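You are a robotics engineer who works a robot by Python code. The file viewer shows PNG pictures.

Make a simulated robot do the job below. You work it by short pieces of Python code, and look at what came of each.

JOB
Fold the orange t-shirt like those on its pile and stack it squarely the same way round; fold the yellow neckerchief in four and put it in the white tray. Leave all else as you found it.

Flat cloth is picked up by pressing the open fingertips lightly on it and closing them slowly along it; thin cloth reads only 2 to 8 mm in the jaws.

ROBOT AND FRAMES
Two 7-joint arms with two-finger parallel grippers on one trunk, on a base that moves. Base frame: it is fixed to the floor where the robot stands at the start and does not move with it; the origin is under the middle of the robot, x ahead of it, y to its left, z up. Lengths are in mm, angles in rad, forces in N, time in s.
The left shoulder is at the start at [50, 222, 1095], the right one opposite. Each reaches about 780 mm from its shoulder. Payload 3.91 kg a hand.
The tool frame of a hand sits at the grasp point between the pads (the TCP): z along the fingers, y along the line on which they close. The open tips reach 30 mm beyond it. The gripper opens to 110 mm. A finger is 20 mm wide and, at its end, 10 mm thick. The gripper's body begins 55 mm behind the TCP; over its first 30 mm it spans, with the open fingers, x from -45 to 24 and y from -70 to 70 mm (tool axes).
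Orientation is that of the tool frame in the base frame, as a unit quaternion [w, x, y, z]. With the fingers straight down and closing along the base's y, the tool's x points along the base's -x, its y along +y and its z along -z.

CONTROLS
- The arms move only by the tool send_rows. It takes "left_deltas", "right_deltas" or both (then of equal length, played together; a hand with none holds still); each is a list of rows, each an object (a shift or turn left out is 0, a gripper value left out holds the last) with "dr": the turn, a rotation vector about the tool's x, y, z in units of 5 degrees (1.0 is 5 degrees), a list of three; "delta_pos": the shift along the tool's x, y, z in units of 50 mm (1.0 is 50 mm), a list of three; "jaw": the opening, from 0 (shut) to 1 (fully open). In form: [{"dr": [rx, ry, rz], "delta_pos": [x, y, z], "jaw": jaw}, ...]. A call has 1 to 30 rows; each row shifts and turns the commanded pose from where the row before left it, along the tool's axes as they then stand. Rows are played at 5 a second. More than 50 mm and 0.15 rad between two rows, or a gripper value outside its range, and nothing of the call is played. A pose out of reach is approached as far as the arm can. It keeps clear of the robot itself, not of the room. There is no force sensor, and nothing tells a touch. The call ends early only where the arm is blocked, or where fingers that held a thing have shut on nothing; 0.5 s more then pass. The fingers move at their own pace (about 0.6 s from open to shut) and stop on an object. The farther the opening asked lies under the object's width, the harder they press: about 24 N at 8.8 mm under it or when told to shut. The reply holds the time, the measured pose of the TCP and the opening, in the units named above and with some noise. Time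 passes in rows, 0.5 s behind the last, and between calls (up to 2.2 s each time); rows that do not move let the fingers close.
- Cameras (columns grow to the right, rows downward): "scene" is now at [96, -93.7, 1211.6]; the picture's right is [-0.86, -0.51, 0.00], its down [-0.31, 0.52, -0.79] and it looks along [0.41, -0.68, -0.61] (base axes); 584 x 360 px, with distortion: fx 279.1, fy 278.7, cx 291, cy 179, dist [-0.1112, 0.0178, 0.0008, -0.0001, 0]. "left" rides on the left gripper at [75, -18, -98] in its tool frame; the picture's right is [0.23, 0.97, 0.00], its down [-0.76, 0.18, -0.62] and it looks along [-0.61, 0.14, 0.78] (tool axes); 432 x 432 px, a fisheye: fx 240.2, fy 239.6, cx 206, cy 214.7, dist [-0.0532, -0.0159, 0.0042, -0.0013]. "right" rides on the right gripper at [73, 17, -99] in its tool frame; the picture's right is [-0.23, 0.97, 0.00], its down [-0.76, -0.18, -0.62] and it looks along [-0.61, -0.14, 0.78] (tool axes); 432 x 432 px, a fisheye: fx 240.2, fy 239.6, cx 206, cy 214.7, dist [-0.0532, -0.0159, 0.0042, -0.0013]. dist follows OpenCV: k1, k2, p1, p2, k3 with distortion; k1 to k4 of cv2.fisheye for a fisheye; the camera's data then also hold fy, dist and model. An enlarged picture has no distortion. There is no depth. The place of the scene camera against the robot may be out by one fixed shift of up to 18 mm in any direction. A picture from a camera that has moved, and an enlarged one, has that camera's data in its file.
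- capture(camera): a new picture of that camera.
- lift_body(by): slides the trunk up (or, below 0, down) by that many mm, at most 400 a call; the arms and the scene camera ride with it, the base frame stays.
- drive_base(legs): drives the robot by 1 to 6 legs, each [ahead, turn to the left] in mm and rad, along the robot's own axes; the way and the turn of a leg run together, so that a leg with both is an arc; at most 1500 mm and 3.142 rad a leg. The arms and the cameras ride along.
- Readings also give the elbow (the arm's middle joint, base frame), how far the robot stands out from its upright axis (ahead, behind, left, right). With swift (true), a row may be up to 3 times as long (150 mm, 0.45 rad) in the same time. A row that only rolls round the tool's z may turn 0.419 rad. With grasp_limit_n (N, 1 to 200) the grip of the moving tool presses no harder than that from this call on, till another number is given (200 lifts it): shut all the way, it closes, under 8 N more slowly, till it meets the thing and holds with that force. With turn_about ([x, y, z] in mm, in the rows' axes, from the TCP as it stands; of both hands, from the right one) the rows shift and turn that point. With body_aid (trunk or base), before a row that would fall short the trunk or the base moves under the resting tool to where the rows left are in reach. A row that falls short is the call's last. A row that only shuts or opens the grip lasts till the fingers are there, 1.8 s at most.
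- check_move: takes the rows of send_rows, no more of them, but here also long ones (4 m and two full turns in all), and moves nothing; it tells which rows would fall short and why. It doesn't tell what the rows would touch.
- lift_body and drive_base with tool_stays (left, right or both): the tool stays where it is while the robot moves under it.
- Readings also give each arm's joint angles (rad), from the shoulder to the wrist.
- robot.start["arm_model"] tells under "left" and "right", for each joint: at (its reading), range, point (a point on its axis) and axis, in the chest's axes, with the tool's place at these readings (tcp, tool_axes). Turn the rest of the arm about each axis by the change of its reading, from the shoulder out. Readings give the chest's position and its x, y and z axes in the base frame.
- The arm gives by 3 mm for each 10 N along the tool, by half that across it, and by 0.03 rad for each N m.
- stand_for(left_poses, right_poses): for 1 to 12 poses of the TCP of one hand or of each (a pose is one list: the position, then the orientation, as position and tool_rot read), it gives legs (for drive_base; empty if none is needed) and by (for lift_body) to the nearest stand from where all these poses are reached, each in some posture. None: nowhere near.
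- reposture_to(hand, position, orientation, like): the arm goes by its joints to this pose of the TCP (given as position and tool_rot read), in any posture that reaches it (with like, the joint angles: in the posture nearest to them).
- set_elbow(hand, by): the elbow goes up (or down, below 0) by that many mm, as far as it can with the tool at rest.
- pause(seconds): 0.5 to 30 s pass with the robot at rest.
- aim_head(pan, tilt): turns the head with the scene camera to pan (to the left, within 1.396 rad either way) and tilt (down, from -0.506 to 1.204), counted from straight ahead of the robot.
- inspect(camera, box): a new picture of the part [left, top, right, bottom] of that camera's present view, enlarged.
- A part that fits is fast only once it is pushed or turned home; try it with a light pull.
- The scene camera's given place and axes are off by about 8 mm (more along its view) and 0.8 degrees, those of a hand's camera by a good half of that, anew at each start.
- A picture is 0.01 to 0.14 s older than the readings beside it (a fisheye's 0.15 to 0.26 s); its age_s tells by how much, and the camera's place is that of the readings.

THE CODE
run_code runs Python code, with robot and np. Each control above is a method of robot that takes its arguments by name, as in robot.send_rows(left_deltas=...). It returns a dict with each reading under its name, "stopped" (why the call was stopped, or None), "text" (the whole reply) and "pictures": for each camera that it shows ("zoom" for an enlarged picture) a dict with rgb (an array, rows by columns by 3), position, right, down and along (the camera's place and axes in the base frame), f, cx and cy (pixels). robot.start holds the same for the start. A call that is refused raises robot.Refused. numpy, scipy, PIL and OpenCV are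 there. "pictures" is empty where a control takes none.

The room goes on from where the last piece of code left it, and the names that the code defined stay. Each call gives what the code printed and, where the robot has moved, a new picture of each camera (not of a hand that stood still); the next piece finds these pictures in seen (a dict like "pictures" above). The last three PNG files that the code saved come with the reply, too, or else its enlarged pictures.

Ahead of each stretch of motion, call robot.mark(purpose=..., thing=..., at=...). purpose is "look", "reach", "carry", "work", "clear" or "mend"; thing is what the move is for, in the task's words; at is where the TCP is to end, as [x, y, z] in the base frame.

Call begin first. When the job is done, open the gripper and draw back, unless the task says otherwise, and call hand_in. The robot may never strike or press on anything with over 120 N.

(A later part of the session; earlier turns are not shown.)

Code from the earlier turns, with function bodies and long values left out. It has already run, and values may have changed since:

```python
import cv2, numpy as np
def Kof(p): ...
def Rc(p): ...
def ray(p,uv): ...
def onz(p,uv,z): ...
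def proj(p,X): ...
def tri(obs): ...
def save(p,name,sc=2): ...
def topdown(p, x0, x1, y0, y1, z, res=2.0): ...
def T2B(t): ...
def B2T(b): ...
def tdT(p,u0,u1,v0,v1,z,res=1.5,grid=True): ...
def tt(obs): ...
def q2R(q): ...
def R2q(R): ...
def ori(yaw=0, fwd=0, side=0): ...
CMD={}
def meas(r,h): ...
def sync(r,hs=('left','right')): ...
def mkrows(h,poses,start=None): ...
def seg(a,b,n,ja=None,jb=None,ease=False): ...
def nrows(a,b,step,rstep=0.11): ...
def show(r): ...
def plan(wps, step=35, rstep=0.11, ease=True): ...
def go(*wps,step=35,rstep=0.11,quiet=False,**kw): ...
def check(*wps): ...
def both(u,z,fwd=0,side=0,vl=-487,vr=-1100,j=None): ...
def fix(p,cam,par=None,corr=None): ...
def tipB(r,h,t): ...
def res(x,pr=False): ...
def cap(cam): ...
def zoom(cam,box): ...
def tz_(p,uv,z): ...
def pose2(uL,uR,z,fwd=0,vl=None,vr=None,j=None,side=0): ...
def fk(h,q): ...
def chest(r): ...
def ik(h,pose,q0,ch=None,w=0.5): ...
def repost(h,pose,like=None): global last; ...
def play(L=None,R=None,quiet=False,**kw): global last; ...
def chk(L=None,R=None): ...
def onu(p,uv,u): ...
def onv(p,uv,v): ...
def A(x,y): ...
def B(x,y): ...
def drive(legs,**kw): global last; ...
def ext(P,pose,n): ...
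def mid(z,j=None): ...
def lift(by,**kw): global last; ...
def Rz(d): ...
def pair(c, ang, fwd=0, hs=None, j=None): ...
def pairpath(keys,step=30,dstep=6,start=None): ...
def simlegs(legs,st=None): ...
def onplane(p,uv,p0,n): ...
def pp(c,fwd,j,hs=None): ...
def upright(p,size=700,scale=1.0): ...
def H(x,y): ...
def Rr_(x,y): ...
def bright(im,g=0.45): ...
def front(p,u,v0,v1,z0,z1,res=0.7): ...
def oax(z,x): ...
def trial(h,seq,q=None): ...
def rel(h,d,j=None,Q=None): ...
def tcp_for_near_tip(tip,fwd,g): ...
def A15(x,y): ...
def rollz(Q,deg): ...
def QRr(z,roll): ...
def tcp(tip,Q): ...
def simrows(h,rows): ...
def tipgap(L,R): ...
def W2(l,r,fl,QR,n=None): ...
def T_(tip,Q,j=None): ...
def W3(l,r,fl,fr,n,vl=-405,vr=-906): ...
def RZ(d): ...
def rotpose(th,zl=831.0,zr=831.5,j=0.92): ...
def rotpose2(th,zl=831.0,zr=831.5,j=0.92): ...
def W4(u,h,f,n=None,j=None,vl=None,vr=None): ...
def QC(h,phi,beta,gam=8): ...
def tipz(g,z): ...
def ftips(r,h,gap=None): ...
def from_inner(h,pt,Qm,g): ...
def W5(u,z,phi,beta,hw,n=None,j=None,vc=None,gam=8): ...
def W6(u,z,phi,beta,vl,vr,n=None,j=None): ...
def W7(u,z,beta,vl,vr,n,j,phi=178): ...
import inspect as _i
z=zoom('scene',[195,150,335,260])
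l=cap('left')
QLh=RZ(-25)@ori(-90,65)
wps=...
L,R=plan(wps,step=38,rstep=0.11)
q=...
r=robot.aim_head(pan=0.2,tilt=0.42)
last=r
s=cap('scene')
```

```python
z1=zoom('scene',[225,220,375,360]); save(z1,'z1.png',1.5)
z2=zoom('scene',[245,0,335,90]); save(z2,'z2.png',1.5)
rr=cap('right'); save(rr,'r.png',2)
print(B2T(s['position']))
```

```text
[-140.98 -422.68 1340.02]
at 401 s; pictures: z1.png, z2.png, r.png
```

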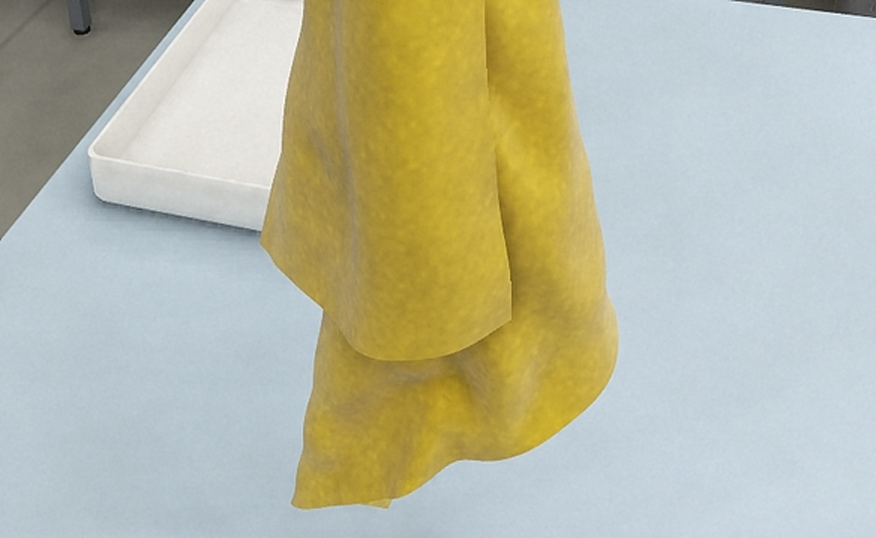

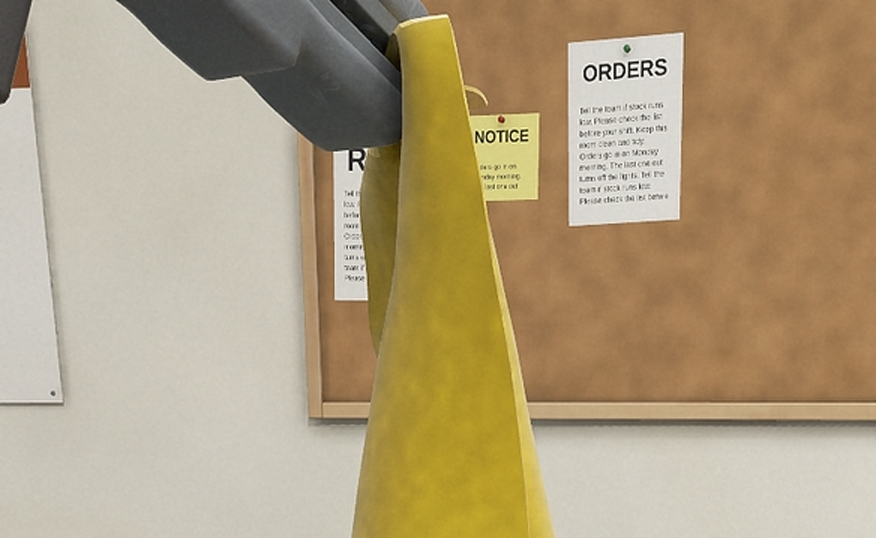

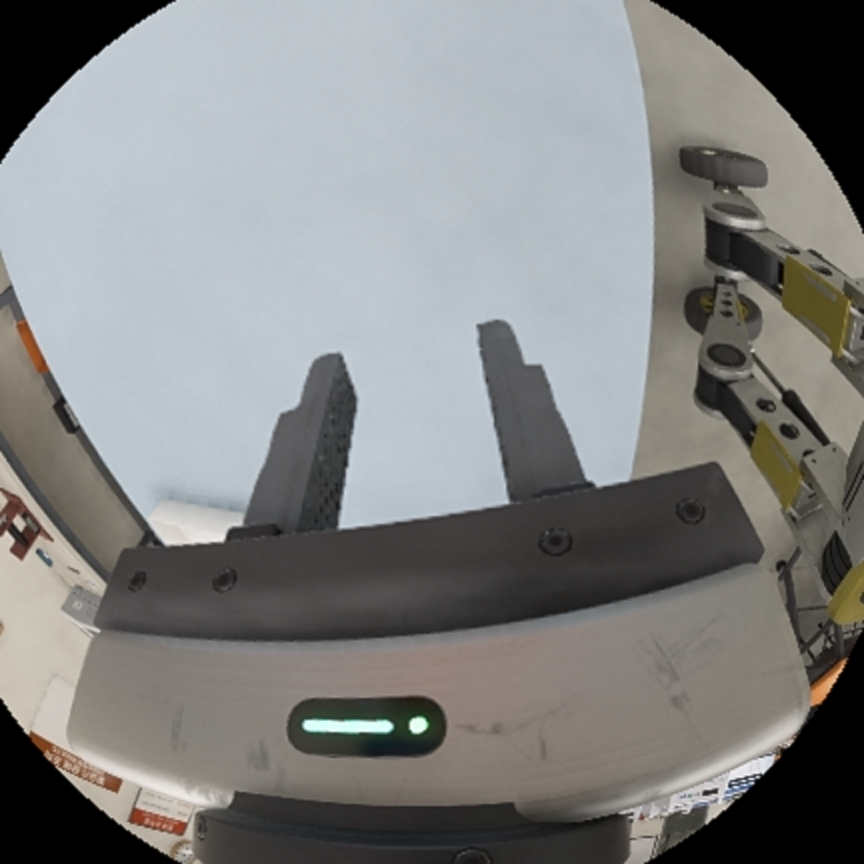

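```python
k=1/1.5
for u in (100,130,160,190): print(u,onu(z1,(511*k,320*k),u).round(0),onu(z1,(262*k,242*k),u).round(0),onu(z1,(380*k,360*k),u).round(0),onu(z1,(389*k,507*k),u).round(0))
lz=cap('left'); save(lz,'l.png',2)
zl=zoom('left',[0,50,240,290]); save(zl,'zl.png',1.5)
print(zl['rgb'].shape,z1['rgb'].shape)
```

```text
100 [[ 100. -398. 1064.]] [[ 100. -311. 1078.]] [[ 100. -352. 1032.]] [[ 100. -354.  953.]]
130 [[ 130. -395. 1030.]] [[ 130. -297. 1045.]] [[ 130. -343.  994.]] [[ 130. -346.  904.]]
160 [[ 160. -391.  995.]] [[ 160. -283. 1013.]] [[ 160. -334.  956.]] [[ 160. -337.  856.]]
190 [[ 190. -388.  961.]] [[ 190. -269.  980.]] [[ 190. -326.  917.]] [[ 190. -329.  808.]]
(432, 432, 3) (359, 584, 3)
at 401 s; pictures: l.png, zl.png
```

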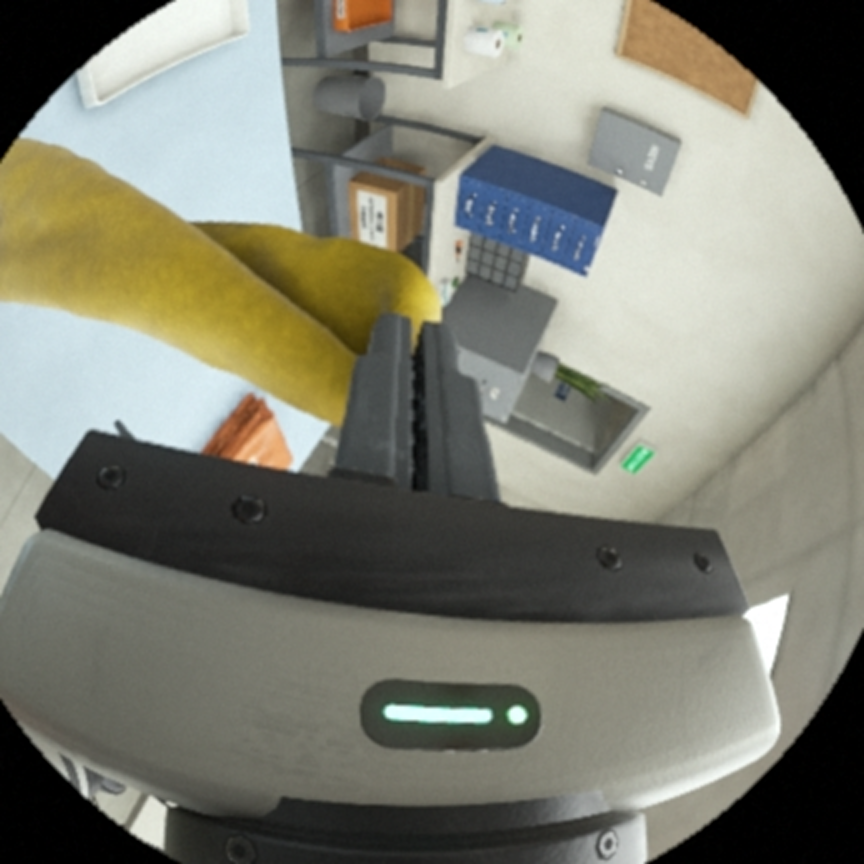

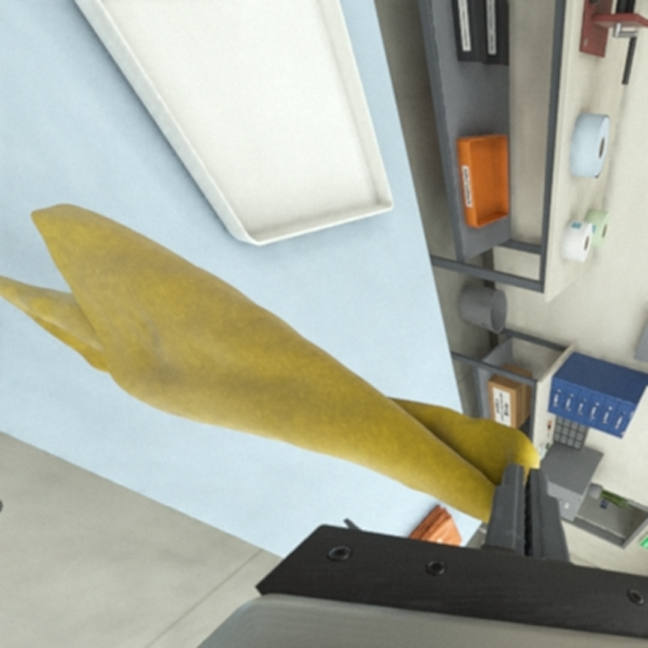

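```python
QRp=RZ(-8)@ori(90,0,88)
print(QRp.round(2))
L,R=plan([dict(right=T_([125,-505,1030],QRp,0.4))],step=35,rstep=0.11)
print(len(R)); r=chk(None,R)
q=np.array(last['right_joint angles'])
for x in R[::3]+[R[-1]]:
    q,e,el=ik('right',x[:2],q); print(q.round(2),round(e),el.round(0))
```

```text
[[-0.   -0.99  0.14]
 [-0.03  0.14  0.99]
 [-1.    0.   -0.03]]
14
every row is in reach
[ 0.82  0.99 -0.72  2.22  1.18 -1.74 -0.6 ] 0 [ -87. -910. 1094.]
[ 0.69  1.02 -0.59  2.18  1.35 -1.51 -0.64] 0 [-106. -916. 1085.]
[ 0.48  0.98 -0.42  2.11  1.57 -1.24 -0.76] 0 [-128. -912. 1057.]
[ 0.3   0.82 -0.3   2.03  1.78 -1.09 -0.95] 0 [-146. -883. 1008.]
[ 0.2   0.63 -0.25  1.94  1.94 -1.04 -1.12] 0 [-159. -842.  966.]
[ 0.19  0.59 -0.24  1.92  1.97 -1.04 -1.16] 0 [-161. -831.  958.]
at 401 s; pictures: scene
```

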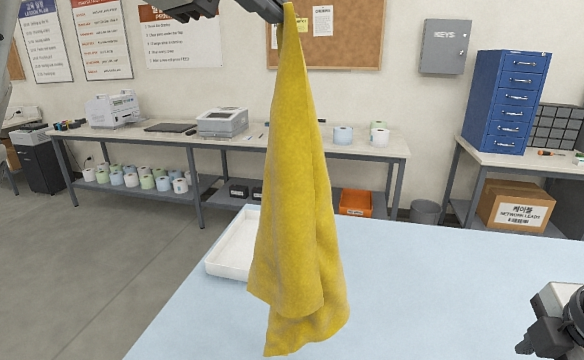

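```python
robot.mark(purpose='reach',thing='yellow neckerchief',at=[float(a) for a in T2B([135,-400,1030])])
r=play(None,R)
rr=cap('right'); s=cap('scene'); save(rr,'r.png',2)
z1=zoom('scene',[225,220,375,360]); save(z1,'z1.png',1.5)
zr=zoom('right',[100,100,320,320]); save(zr,'zr.png',2)
```

```text
NOTE ["right joints allow a turn about the tool's z of: [4.712, -1.92]"]
left at [ 150.9  -318.43 1402.8 ] err [0.54 0.08 0.12] rot err 0.004 gap 1.8 q [1.787, 0.641, -0.724, 1.899, 1.253, -1.618, -0.878] elbow [ -17.2   -53.53 1268.  ]
right at [ 120.5  -534.92 1031.5 ] err [-0.32 -0.23  0.45] rot err 0.005 gap 41.9 q [0.206, 0.646, -0.295, 1.923, 2.028, -0.976, -1.189] elbow [-158.93 -844.57  969.  ]
t 404.7 base [-288.09 -452.63] hd 0.032 chest [-290.73 -452.45 1200.8 ] stopped None
at 405 s; pictures: scene, right, r.png, z1.png, zr.png
```

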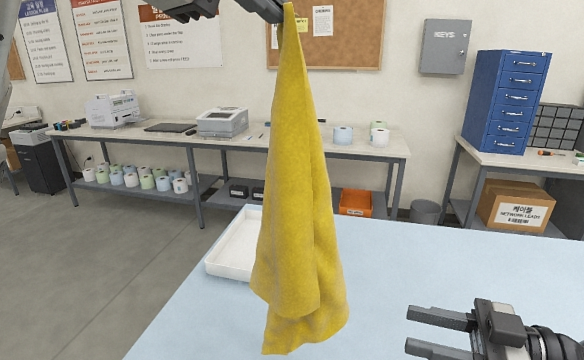

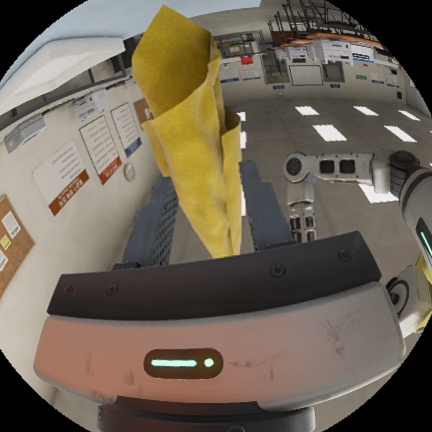

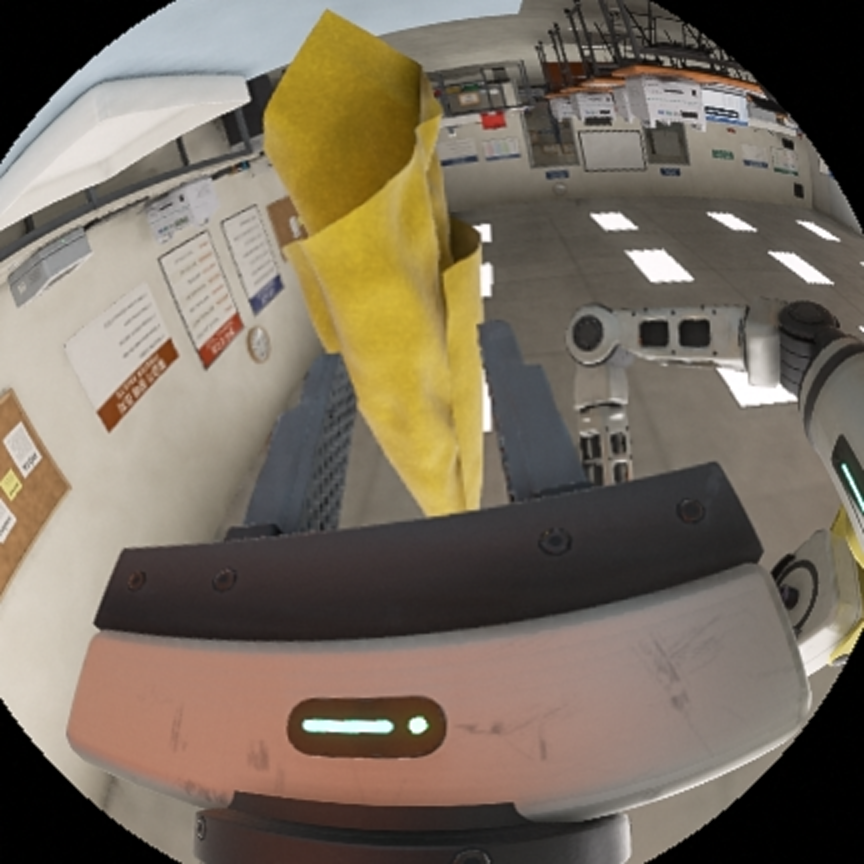

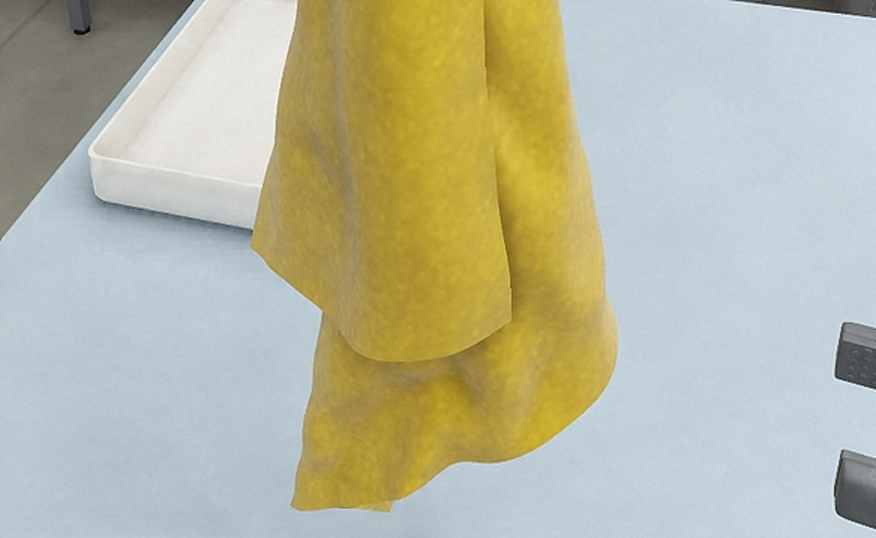

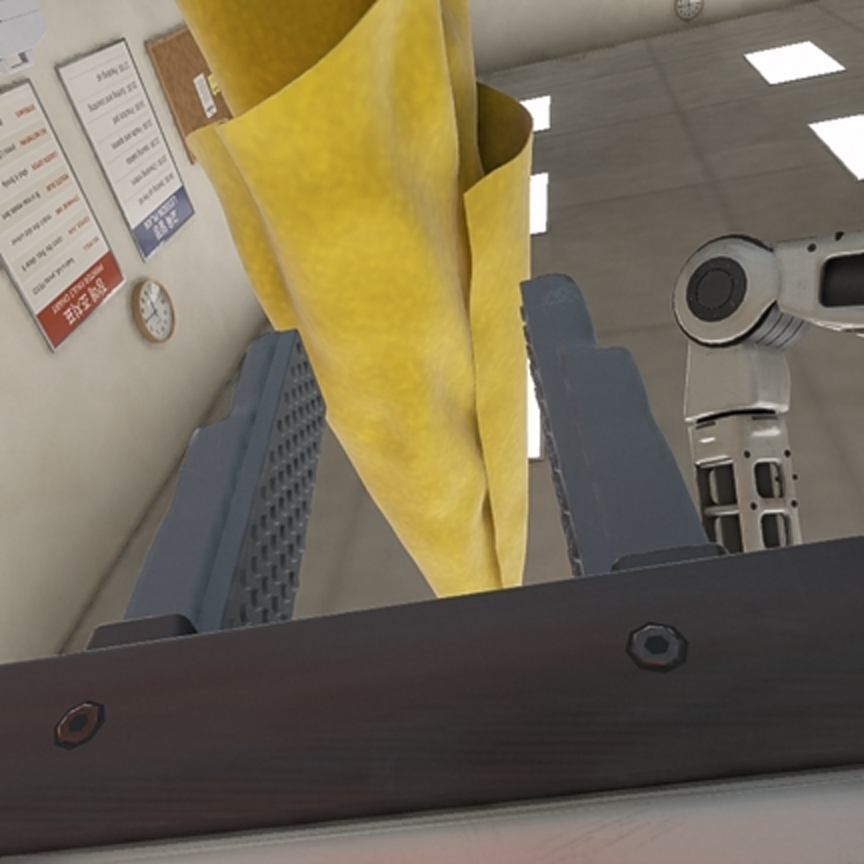

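```python
k=1/1.5
print('B',tt([(z1,(511*k,321*k)),(zr,(464/2,193/2))]))
print('C',tt([(z1,(389*k,511*k)),(rr,(329/2,10/2))]))
print('fold',tt([(z1,(252*k,247*k)),(zr,(478/2,82/2))]))
print('fold2',tt([(z1,(292*k,506*k)),(rr,(421/2,67/2))]))
zr2=zoom('right',[120,30,270,180]); 
save(np.array(zr2['rgb'])[::-1,::-1],'zr2.png',2)
zr3=zoom('right',[110,0,270,120]); 
save(np.array(zr3['rgb'])[::-1,::-1],'zr3.png',2)
```

```text
B (array([ 125.76, -396.05, 1037.43]), [2.4, 2.4])
C (array([ 161.48, -337.45,  855.93]), [2.7, 2.7])
fold (array([ 133.4 , -288.6 , 1032.71]), [3.7, 3.7])
fold2 (array([ 120.03, -306.09,  911.93]), [3.4, 3.4])
at 405 s; pictures: zr2.png, zr3.png
```

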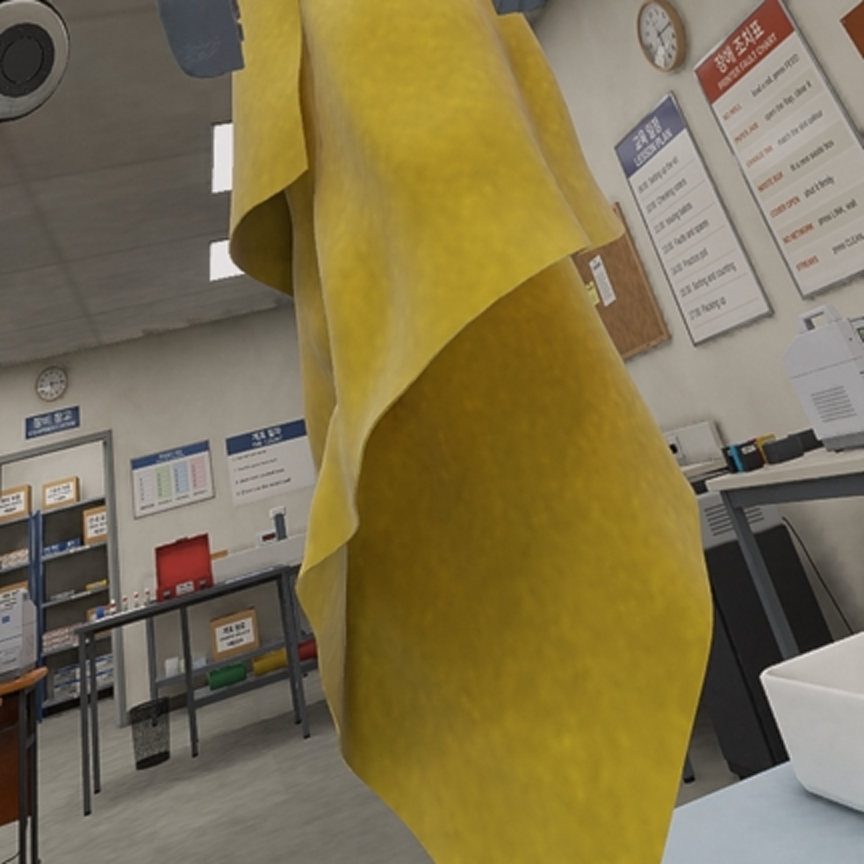

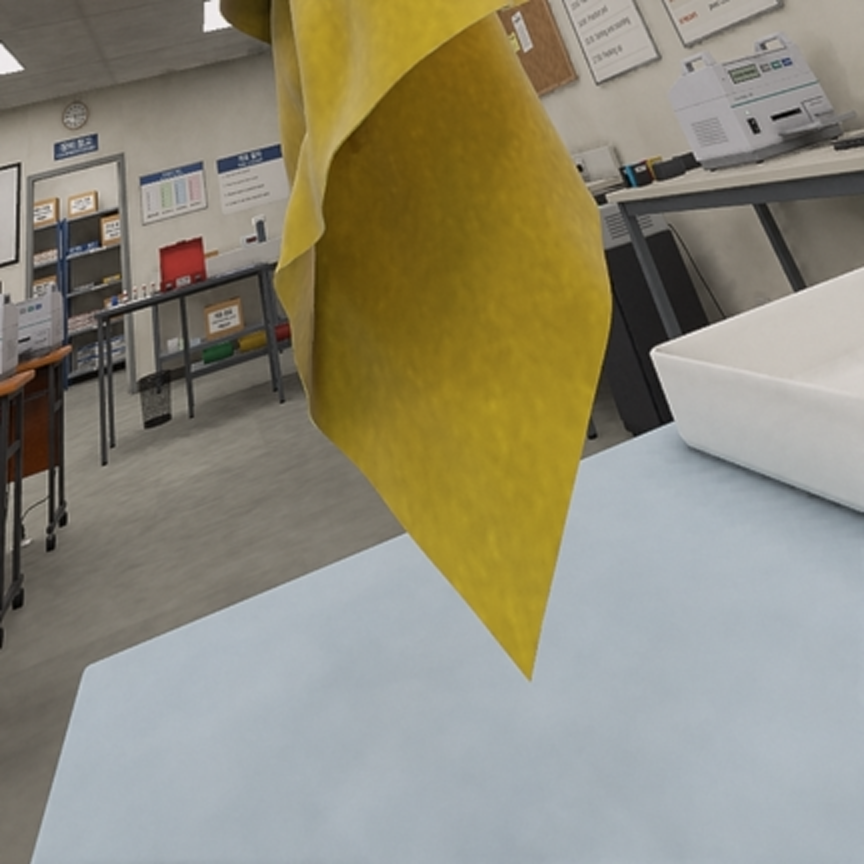

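```python
def sidev(p,v,u0,u1,z0,z1,res=0.4,g=20):
    us=np.arange(u0,u1,res); zs_=np.arange(z1,z0,-res); Zz,Uu=np.meshgrid(zs_,us,indexing='ij')
    uv=proj(p,T2B(np.c_[Uu.ravel(),np.full(Zz.size,v),Zz.ravel()])).reshape(*Zz.shape,2).astype(np.float32)
    im=cv2.remap(np.array(p['rgb'],np.uint8),uv[...,0],uv[...,1],cv2.INTER_CUBIC); ov=im.copy()
    for z in range(int(np.ceil(z0/g)*g),int(z1),g):
        y=int((z1-z)/res); cv2.line(ov,(0,y),(im.shape[1],y),(0,0,160),1); cv2.putText(ov,str(z),(2,y-2),0,.45,(0,0,255),1)
    for u in range(int(np.ceil(u0/g)*g),int(u1),g):
        x=int((u-u0)/res); cv2.line(ov,(x,0),(x,im.shape[0]),(0,0,160),1); cv2.putText(ov,str(u),(x+2,12),0,.45,(0,0,255),1)
    return cv2.addWeighted(im,.6,ov,.4,0)
zr4=zoom('right',[150,60,270,200])
save(sidev(zr4,-396,70,250,960,1130,0.25),'a.png',1)
z2=zoom('scene',[245,240,355,350])
save(tdT(z2,80,220,-460,-260,1035,0.25),'b.png',1)
save(z2,'z2.png',2)
print(B2T(zr4['position']))
```

```text
[  89.95 -633.49  960.76]
at 405 s; pictures: a.png, b.png, z2.png
```

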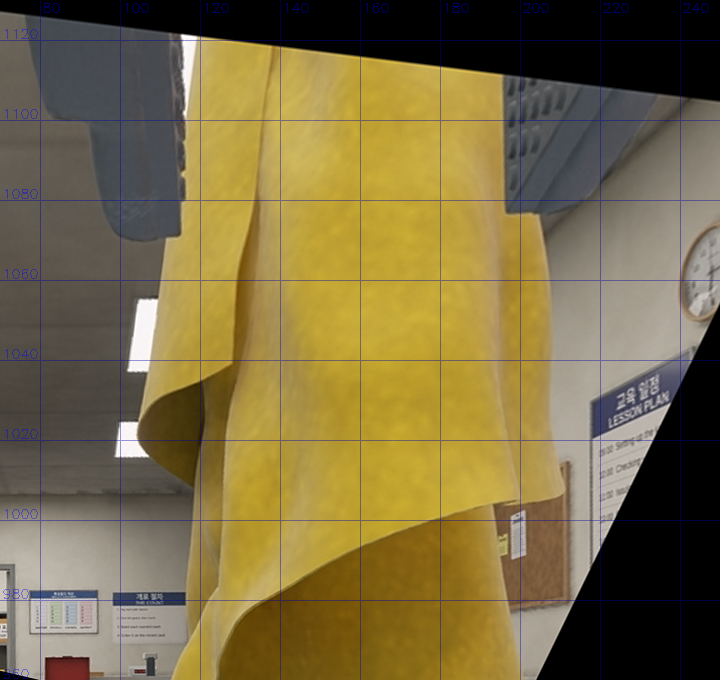

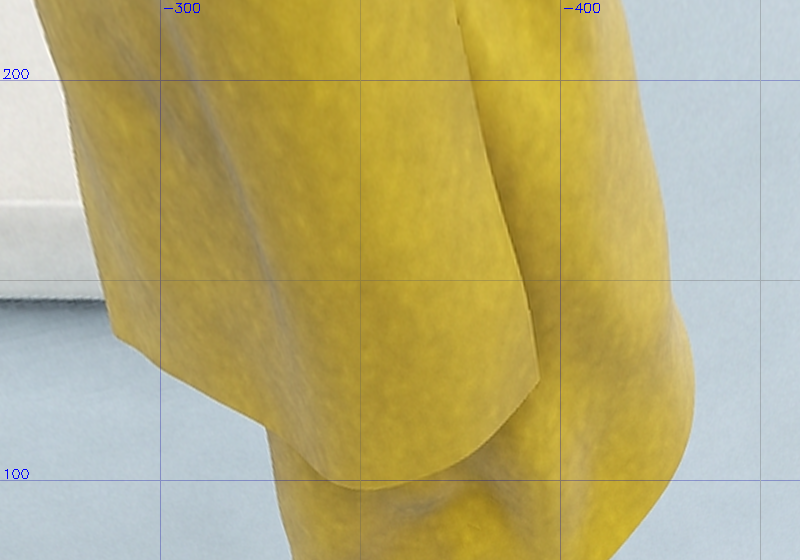

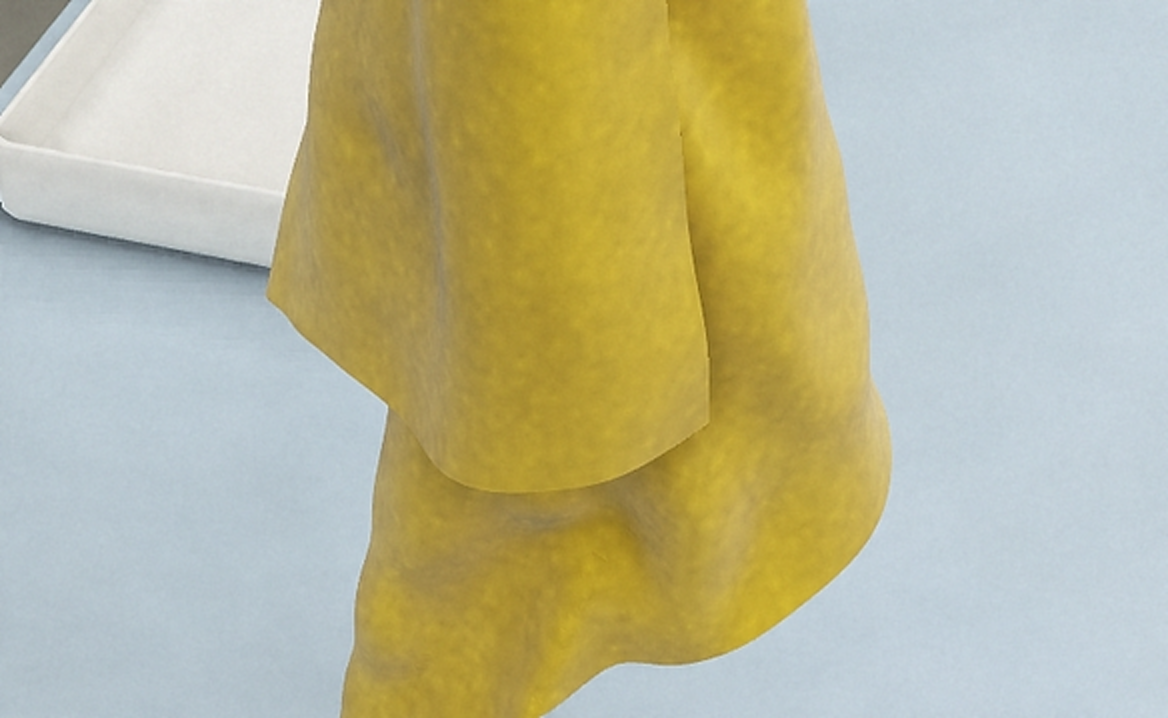

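```python
zl=zoom('left',[0,110,130,280]); save(zl,'zl.png',2)
zr5=zoom('right',[125,90,185,170]); save(np.array(zr5['rgb'])[::-1,::-1],'zr5.png',2)
zt=zoom('scene',[265,0,315,50]); save(zt,'zt.png',1.5)
```

```text
at 405 s; pictures: zl.png, zr5.png, zt.png
```

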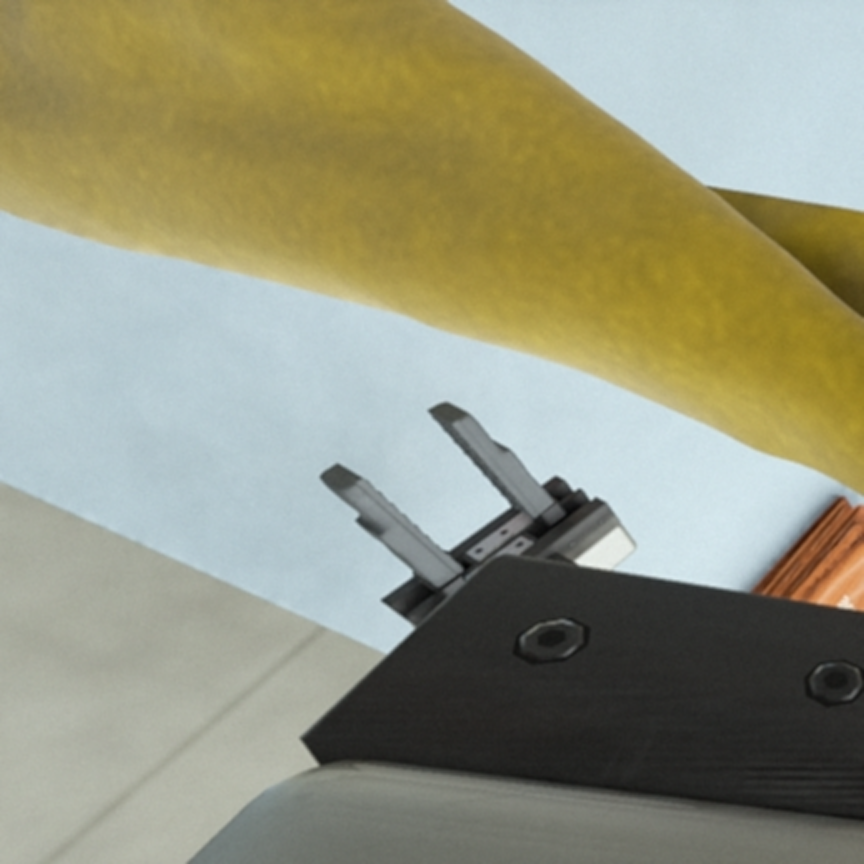

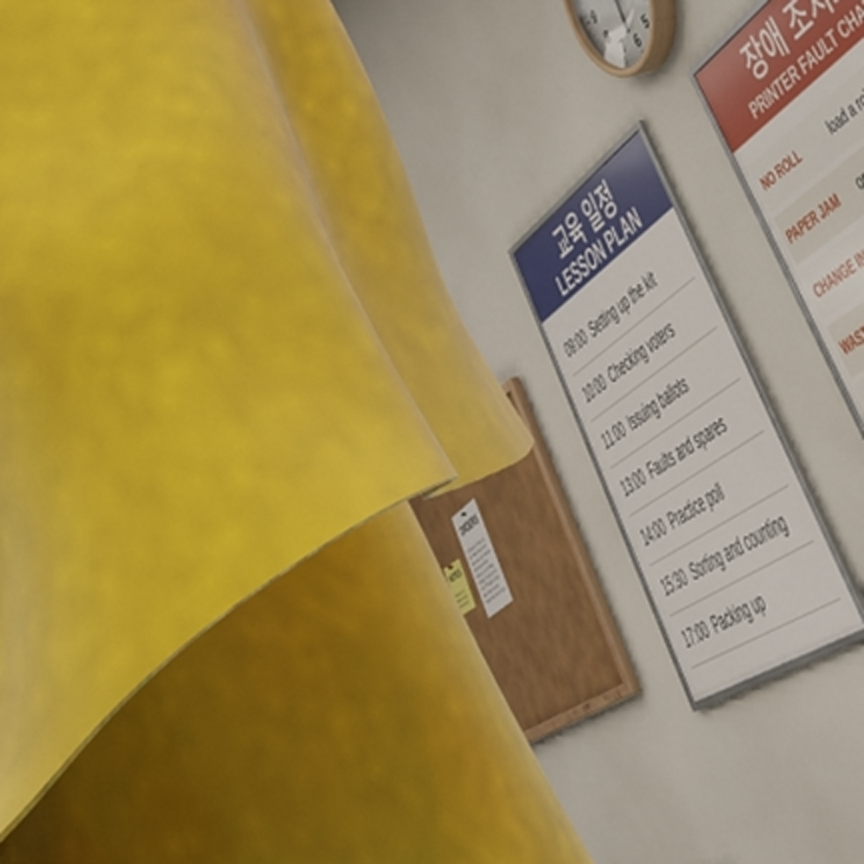

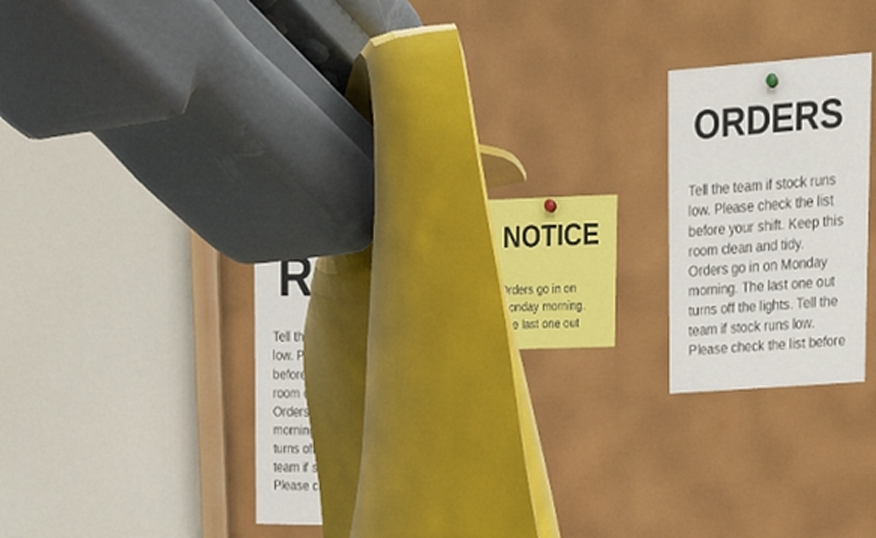

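```python
def Qflap(psi,beta,theta):
    ps,be,th=np.radians([psi,beta,theta])
    n=np.array([-np.cos(ps),-np.sin(ps),0]); t=np.array([-np.sin(ps),np.cos(ps),0]); up=np.array([0,0,1.])
    d=np.cos(be)*up+np.sin(be)*t
    z=np.cos(th)*d-np.sin(th)*n; m=-np.cos(th)*n-np.sin(th)*d
    y=-m; x=np.cross(y,z); return np.stack([x,y,z],1)
QB=Qflap(28,22,28); print(QB.round(2))
QLh=CMD['left'][1]
pre=np.array([92,-392,1085.])
wps=[dict(left=T_([175,-330,1490],QLh),right=T_(pre,QB,0.3))]
L,R=plan(wps,step=30,rstep=0.1); print(len(L)); r=chk(L,R)
for h,P in (('left',L),('right',R)):
    q=np.array(last[h+'_joint angles'])
    for x in P[::3]+[P[-1]]:
        q,e,el=ik(h,x[:2],q); print(h,q.round(2),round(e),el.round(0),'tip',(x[0]+30*x[1][:,2]).round(0),'wrist',(x[0]-190*x[1][:,2]).round(0))
```

```text
[[-0.44 -0.86  0.26]
 [ 0.82 -0.26  0.51]
 [-0.37  0.44  0.82]]
13
every row is in reach
left [ 1.8   0.63 -0.72  1.89  1.25 -1.62 -0.88] 0 [ -17.  -55. 1271.] tip [ 175. -330. 1395.] wrist [  -6. -246. 1488.]
left [ 1.86  0.6  -0.72  1.81  1.27 -1.65 -0.91] 0 [ -16.  -63. 1286.] tip [ 175. -330. 1417.] wrist [  -6. -246. 1510.]
left [ 1.93  0.56 -0.73  1.7   1.28 -1.67 -0.95] 0 [ -16.  -74. 1306.] tip [ 175. -330. 1445.] wrist [  -6. -246. 1538.]
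left [ 2.    0.52 -0.73  1.59  1.28 -1.69 -0.99] 0 [ -18.  -85. 1325.] tip [ 175. -330. 1472.] wrist [  -6. -246. 1565.]
left [ 2.05  0.48 -0.73  1.51  1.29 -1.7  -1.03] 0 [ -21.  -94. 1338.] tip [ 175. -330. 1490.] wrist [  -6. -246. 1583.]
left [ 2.05  0.48 -0.73  1.51  1.29 -1.7  -1.03] 0 [ -21.  -94. 1338.] tip [ 175. -330. 1490.] wrist [  -6. -246. 1583.]
right [ 0.2   0.61 -0.3   1.91  2.06 -0.98 -1.2 ] 0 [-160. -837.  962.] tip [ 123. -499. 1033.] wrist [  94. -717. 1030.]
right [ 0.14  0.45 -0.3   1.86  2.18 -0.97 -1.25] 0 [-173. -794.  935.] tip [ 115. -472. 1046.] wrist [  88. -684.  993.]
right [ 0.06  0.22 -0.31  1.79  2.32 -0.99 -1.32] 0 [-193. -731.  911.] tip [ 105. -440. 1062.] wrist [  73. -626.  950.]
right [-0.   -0.01 -0.34  1.7   2.44 -1.03 -1.39] 0 [-216. -663.  903.] tip [  97. -411. 1077.] wrist [  52. -557.  919.]
right [-0.05 -0.16 -0.37  1.62  2.53 -1.07 -1.44] 0 [-231. -617.  908.] tip [  92. -392. 1085.] wrist [  35. -505.  905.]
right [-0.05 -0.16 -0.37  1.62  2.53 -1.07 -1.44] 0 [-231. -617.  908.] tip [  92. -392. 1085.] wrist [  35. -505.  905.]
at 405 s; pictures: scene
```

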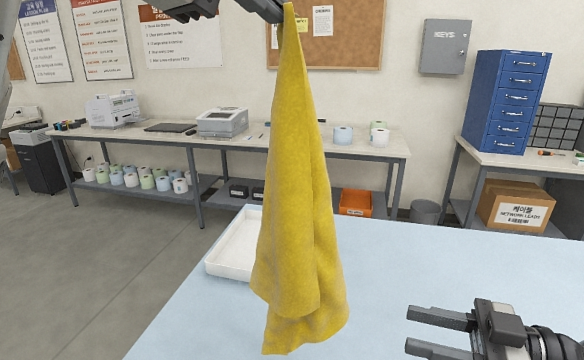

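```python
pre=np.array([82,-392,1090.])
wps=[dict(left=T_([175,-330,1490],QLh),right=T_(pre,QB,0.3))]
L,R=plan(wps,step=30,rstep=0.095)
robot.mark(purpose='reach',thing='yellow neckerchief',at=[float(a) for a in T2B(tcp([105,-380,1155],QB))])
r=play(L,R)
rr=cap('right'); s=cap('scene'); save(rr,'r.png',2)
z1=zoom('scene',[235,170,365,320]); save(z1,'z1.png',1.5)
zr=zoom('right',[110,90,310,290]); save(zr,'zr.png',2)
```

```text
NOTE ["left joints allow a turn about the tool's z of: [1.92, -4.189]", "right joints allow a turn about the tool's z of: [4.538, 0.0]"]
left at [ 151.18 -318.32 1502.  ] err [ 0.82  0.19 -0.68] rot err 0.004 gap 1.8 q [2.059, 0.489, -0.745, 1.503, 1.299, -1.696, -1.03] elbow [ -22.62  -92.98 1338.  ]
right at [  74.23 -406.69 1065.8 ] err [0.01 0.68 0.36] rot err 0.004 gap 32.9 q [0.019, 0.035, -0.581, 1.674, 2.847, -0.941, -1.679] elbow [-210.35 -671.58  901.  ]
t 408.7 base [-288.09 -452.63] hd 0.032 chest [-290.64 -452.42 1198.7 ] stopped None
at 409 s; pictures: scene, right, left, r.png, z1.png, zr.png
```

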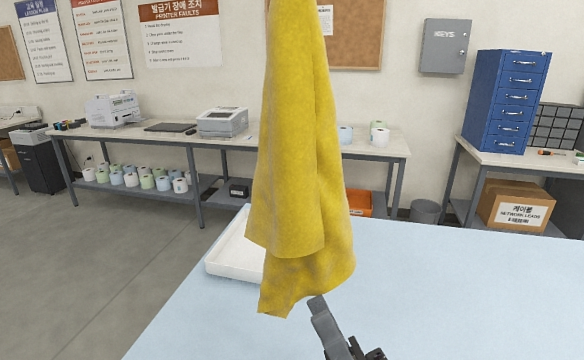

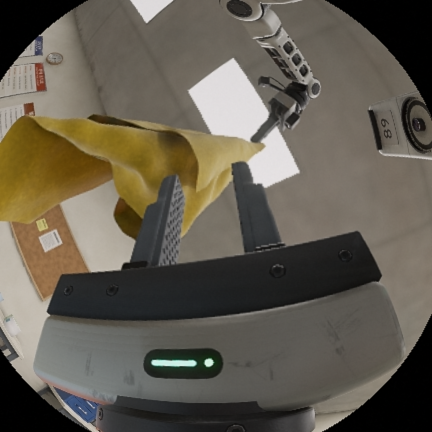

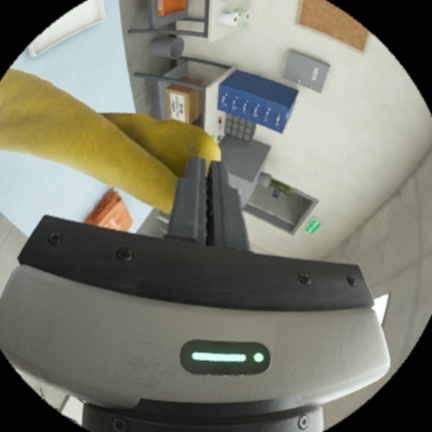

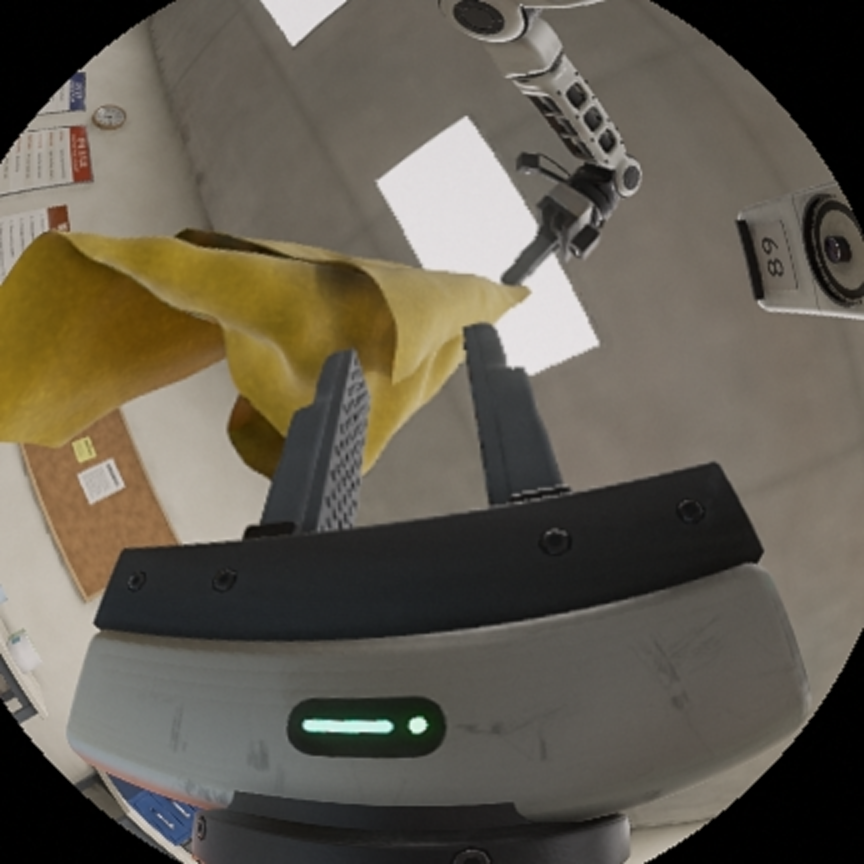

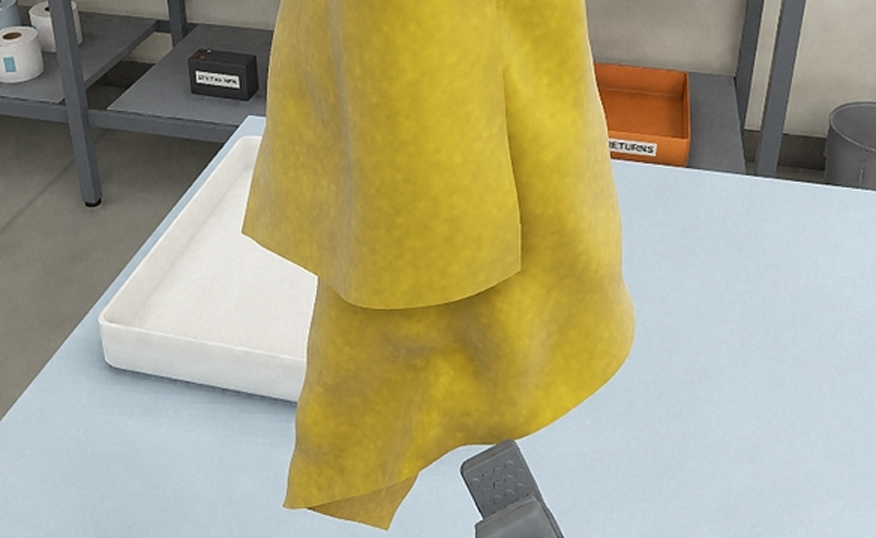

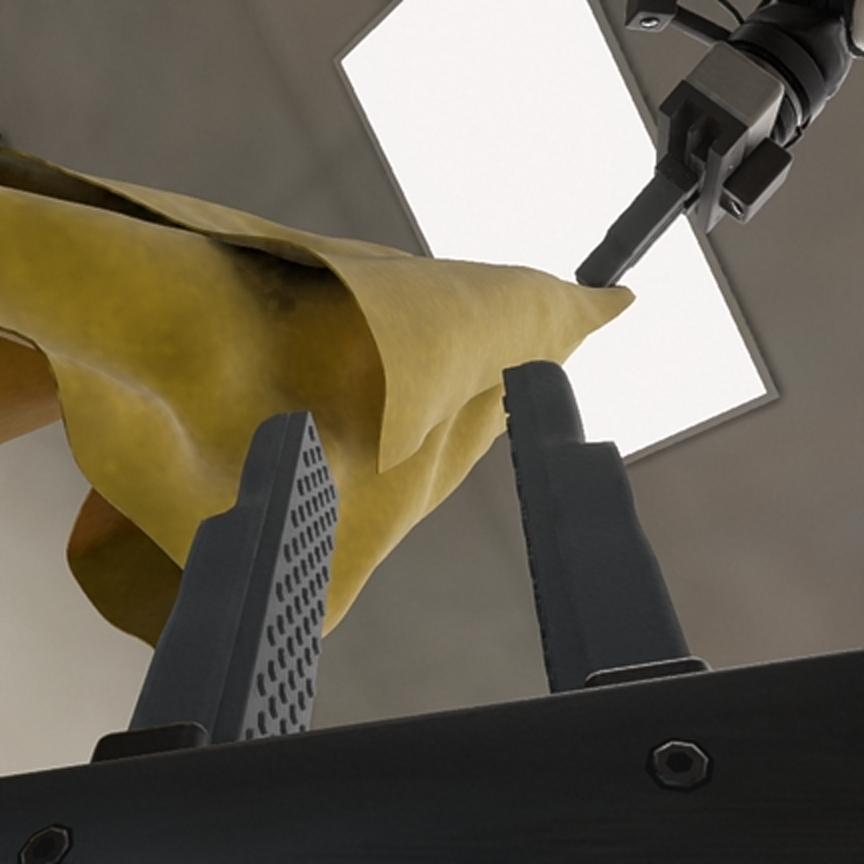

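```python
k=1/1.5
P,Q=meas(last,'right'); tip=P+30*Q[:,2]
def tl(X): return (Q.T@(np.array(X)-tip)).round(1)
B,e=tt([(z1,(521*k,270*k)),(zr,(379/2,473/2))]); print('B',B,e,tl(B))
# scene bias from far fingertip corners
for sx in (-1,1):
    X=tip+Q@np.array([9*sx,-17,0]); print(sx,X.round(0),proj(z1,T2B(X)[None])[0]*1.5, proj(zr,T2B(X)[None])[0]*2)
# bottom edge curve: match by epipolar closeness
es=[(521,270),(500,282),(470,294),(440,303),(410,308),(380,309),(355,305),(335,292),(318,277)]
er=np.array([(379,473),(381,440),(385,400),(384,370),(378,340),(365,310),(347,285),(330,266),(300,248),(260,238),(200,228)],float)
erd=np.concatenate([np.linspace(er[i],er[i+1],10,endpoint=False) for i in range(len(er)-1)])
for p in es:
    best=min(((tt([(z1,(p[0]*k,p[1]*k)),(zr,tuple(q/2))]),q) for q in erd),key=lambda a:abs(a[0][1][0]-e[0]))
    print(p,best[1].round(0),best[0][0].round(0),best[0][1],tl(best[0][0]))
```

```text
B [ 123.46 -394.22 1133.93] [1.4, 1.4] [-36.6 -16.3  44.9]
-1 [ 101. -394. 1086.] [502.24 428.06] [333.27 491.79]
1 [  93. -380. 1080.] [453.95 453.06] [303.65 407.11]
(521, 270) [379. 473.] [ 123. -394. 1134.] [1.4, 1.4] [-36.6 -16.3  44.9]
(500, 282) [381. 443.] [ 118. -388. 1132.] [1.4, 1.4] [-28.6 -13.8  45.1]
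(470, 294) [383. 424.] [ 113. -382. 1130.] [1.4, 1.4] [-20.4 -12.2  45.1]
(440, 303) [384. 379.] [ 107. -373. 1129.] [1.5, 1.5] [-10.5  -9.3  47.7]
(410, 308) [375. 334.] [ 103. -364. 1129.] [1.4, 1.4] [-0.9 -9.  50.9]
(380, 309) [352. 292.] [ 103. -354. 1127.] [1.4, 1.4] [  8.2 -11.9  54.4]
(355, 305) [321. 261.] [ 105. -345. 1125.] [1.4, 1.4] [ 15.4 -17.3  58.1]
(335, 292) [268. 240.] [ 114. -335. 1122.] [1.4, 1.4] [ 21.  -28.4  62.8]
(318, 277) [206. 229.] [ 125. -325. 1118.] [1.8, 1.8] [ 25.6 -42.3  67.5]
at 409 s; pictures: none, as the robot has not moved
```

```python
db=np.array([-9,-12]); dr_=np.array([-4,-3])
B,e=tt([(z1,tuple((np.array([521,270])+db)*k)),(zr,tuple((np.array([379,473])+dr_)/2))]); print('B',B,e,tl(B))
for p in es[1:7]:
    best=min(((tt([(z1,tuple((np.array(p)+db)*k)),(zr,tuple((q+dr_)/2))]),q) for q in erd),key=lambda a:abs(a[0][1][0]-e[0]))
    print(p,best[1].round(0),best[0][0].round(0),best[0][1],tl(best[0][0]))
for d in ([-17,-8,44],[-16,-5,64]):
    print(d,(tip+Q@np.array(d)).round(0))
t1=tip+Q@np.array([-15,-7,40]); t2=tip+Q@np.array([-17,-3,64])
L,R=plan([dict(right=T_(t1,QB),n=3),dict(right=T_(t2,QB),n=3)]); r=chk(None,R)
```

```text
B [ 125.89 -391.87 1136.5 ] [0.3, 0.3] [-36.7 -17.8  48.9]
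(500, 282) [381. 443.] [ 120. -386. 1135.] [0.3, 0.3] [-28.6 -15.3  49.1]
(470, 294) [385. 404.] [ 113. -378. 1134.] [0.3, 0.3] [-18.5 -12.   50.5]
(440, 303) [381. 355.] [ 108. -368. 1132.] [0.2, 0.2] [ -8.  -10.1  53.1]
(410, 308) [368. 316.] [ 105. -359. 1131.] [0.2, 0.2] [  1.2 -11.   55.7]
(380, 309) [335. 272.] [ 106. -348. 1128.] [0.3, 0.3] [ 11.1 -16.   58.9]
(355, 305) [280. 243.] [ 113. -337. 1122.] [0.3, 0.3] [ 19.2 -26.6  61.6]
[-17, -8, 44] [ 108. -381. 1129.]
[-16, -5, 64] [ 110. -370. 1147.]
every row is in reach
at 409 s; pictures: scene
```

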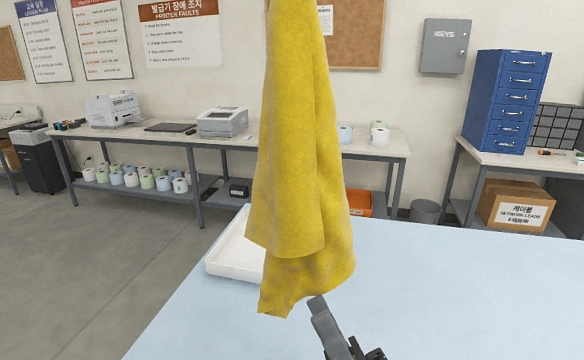

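```python
t1=tip+Q@np.array([-16,-5,42]); t2=tip+Q@np.array([-22,-4,70])
L,R=plan([dict(right=T_(t1,QB),n=3),dict(right=T_(t2,QB),n=3)])
robot.mark(purpose='reach',thing='yellow neckerchief',at=[float(a) for a in T2B(R[-1][0])])
r=play(None,R)
z1=zoom('scene',[255,190,365,300]); save(z1,'z1.png',1.5)
zr=zoom('right',[120,100,290,270]); save(zr,'zr.png',2)
```

```text
NOTE ["right joints allow a turn about the tool's z of: [4.538, 0.0]"]
left at [ 151.24 -318.19 1501.9 ] err [ 0.88  0.32 -0.78] rot err 0.006 gap 1.8 q [2.058, 0.49, -0.745, 1.504, 1.299, -1.695, -1.03] elbow [ -22.62  -92.98 1338.  ]
right at [ 104.26 -387.98 1129.9 ] err [-1.   -0.09  0.19] rot err 0.004 gap 32.9 q [0.157, -0.023, -0.59, 1.728, 2.827, -0.747, -1.611] elbow [-170.6 -652.3  908. ]
t 410.5 base [-288.09 -452.63] hd 0.032 chest [-290.73 -452.45 1199.3 ] stopped None
at 411 s; pictures: scene, right, z1.png, zr.png
```

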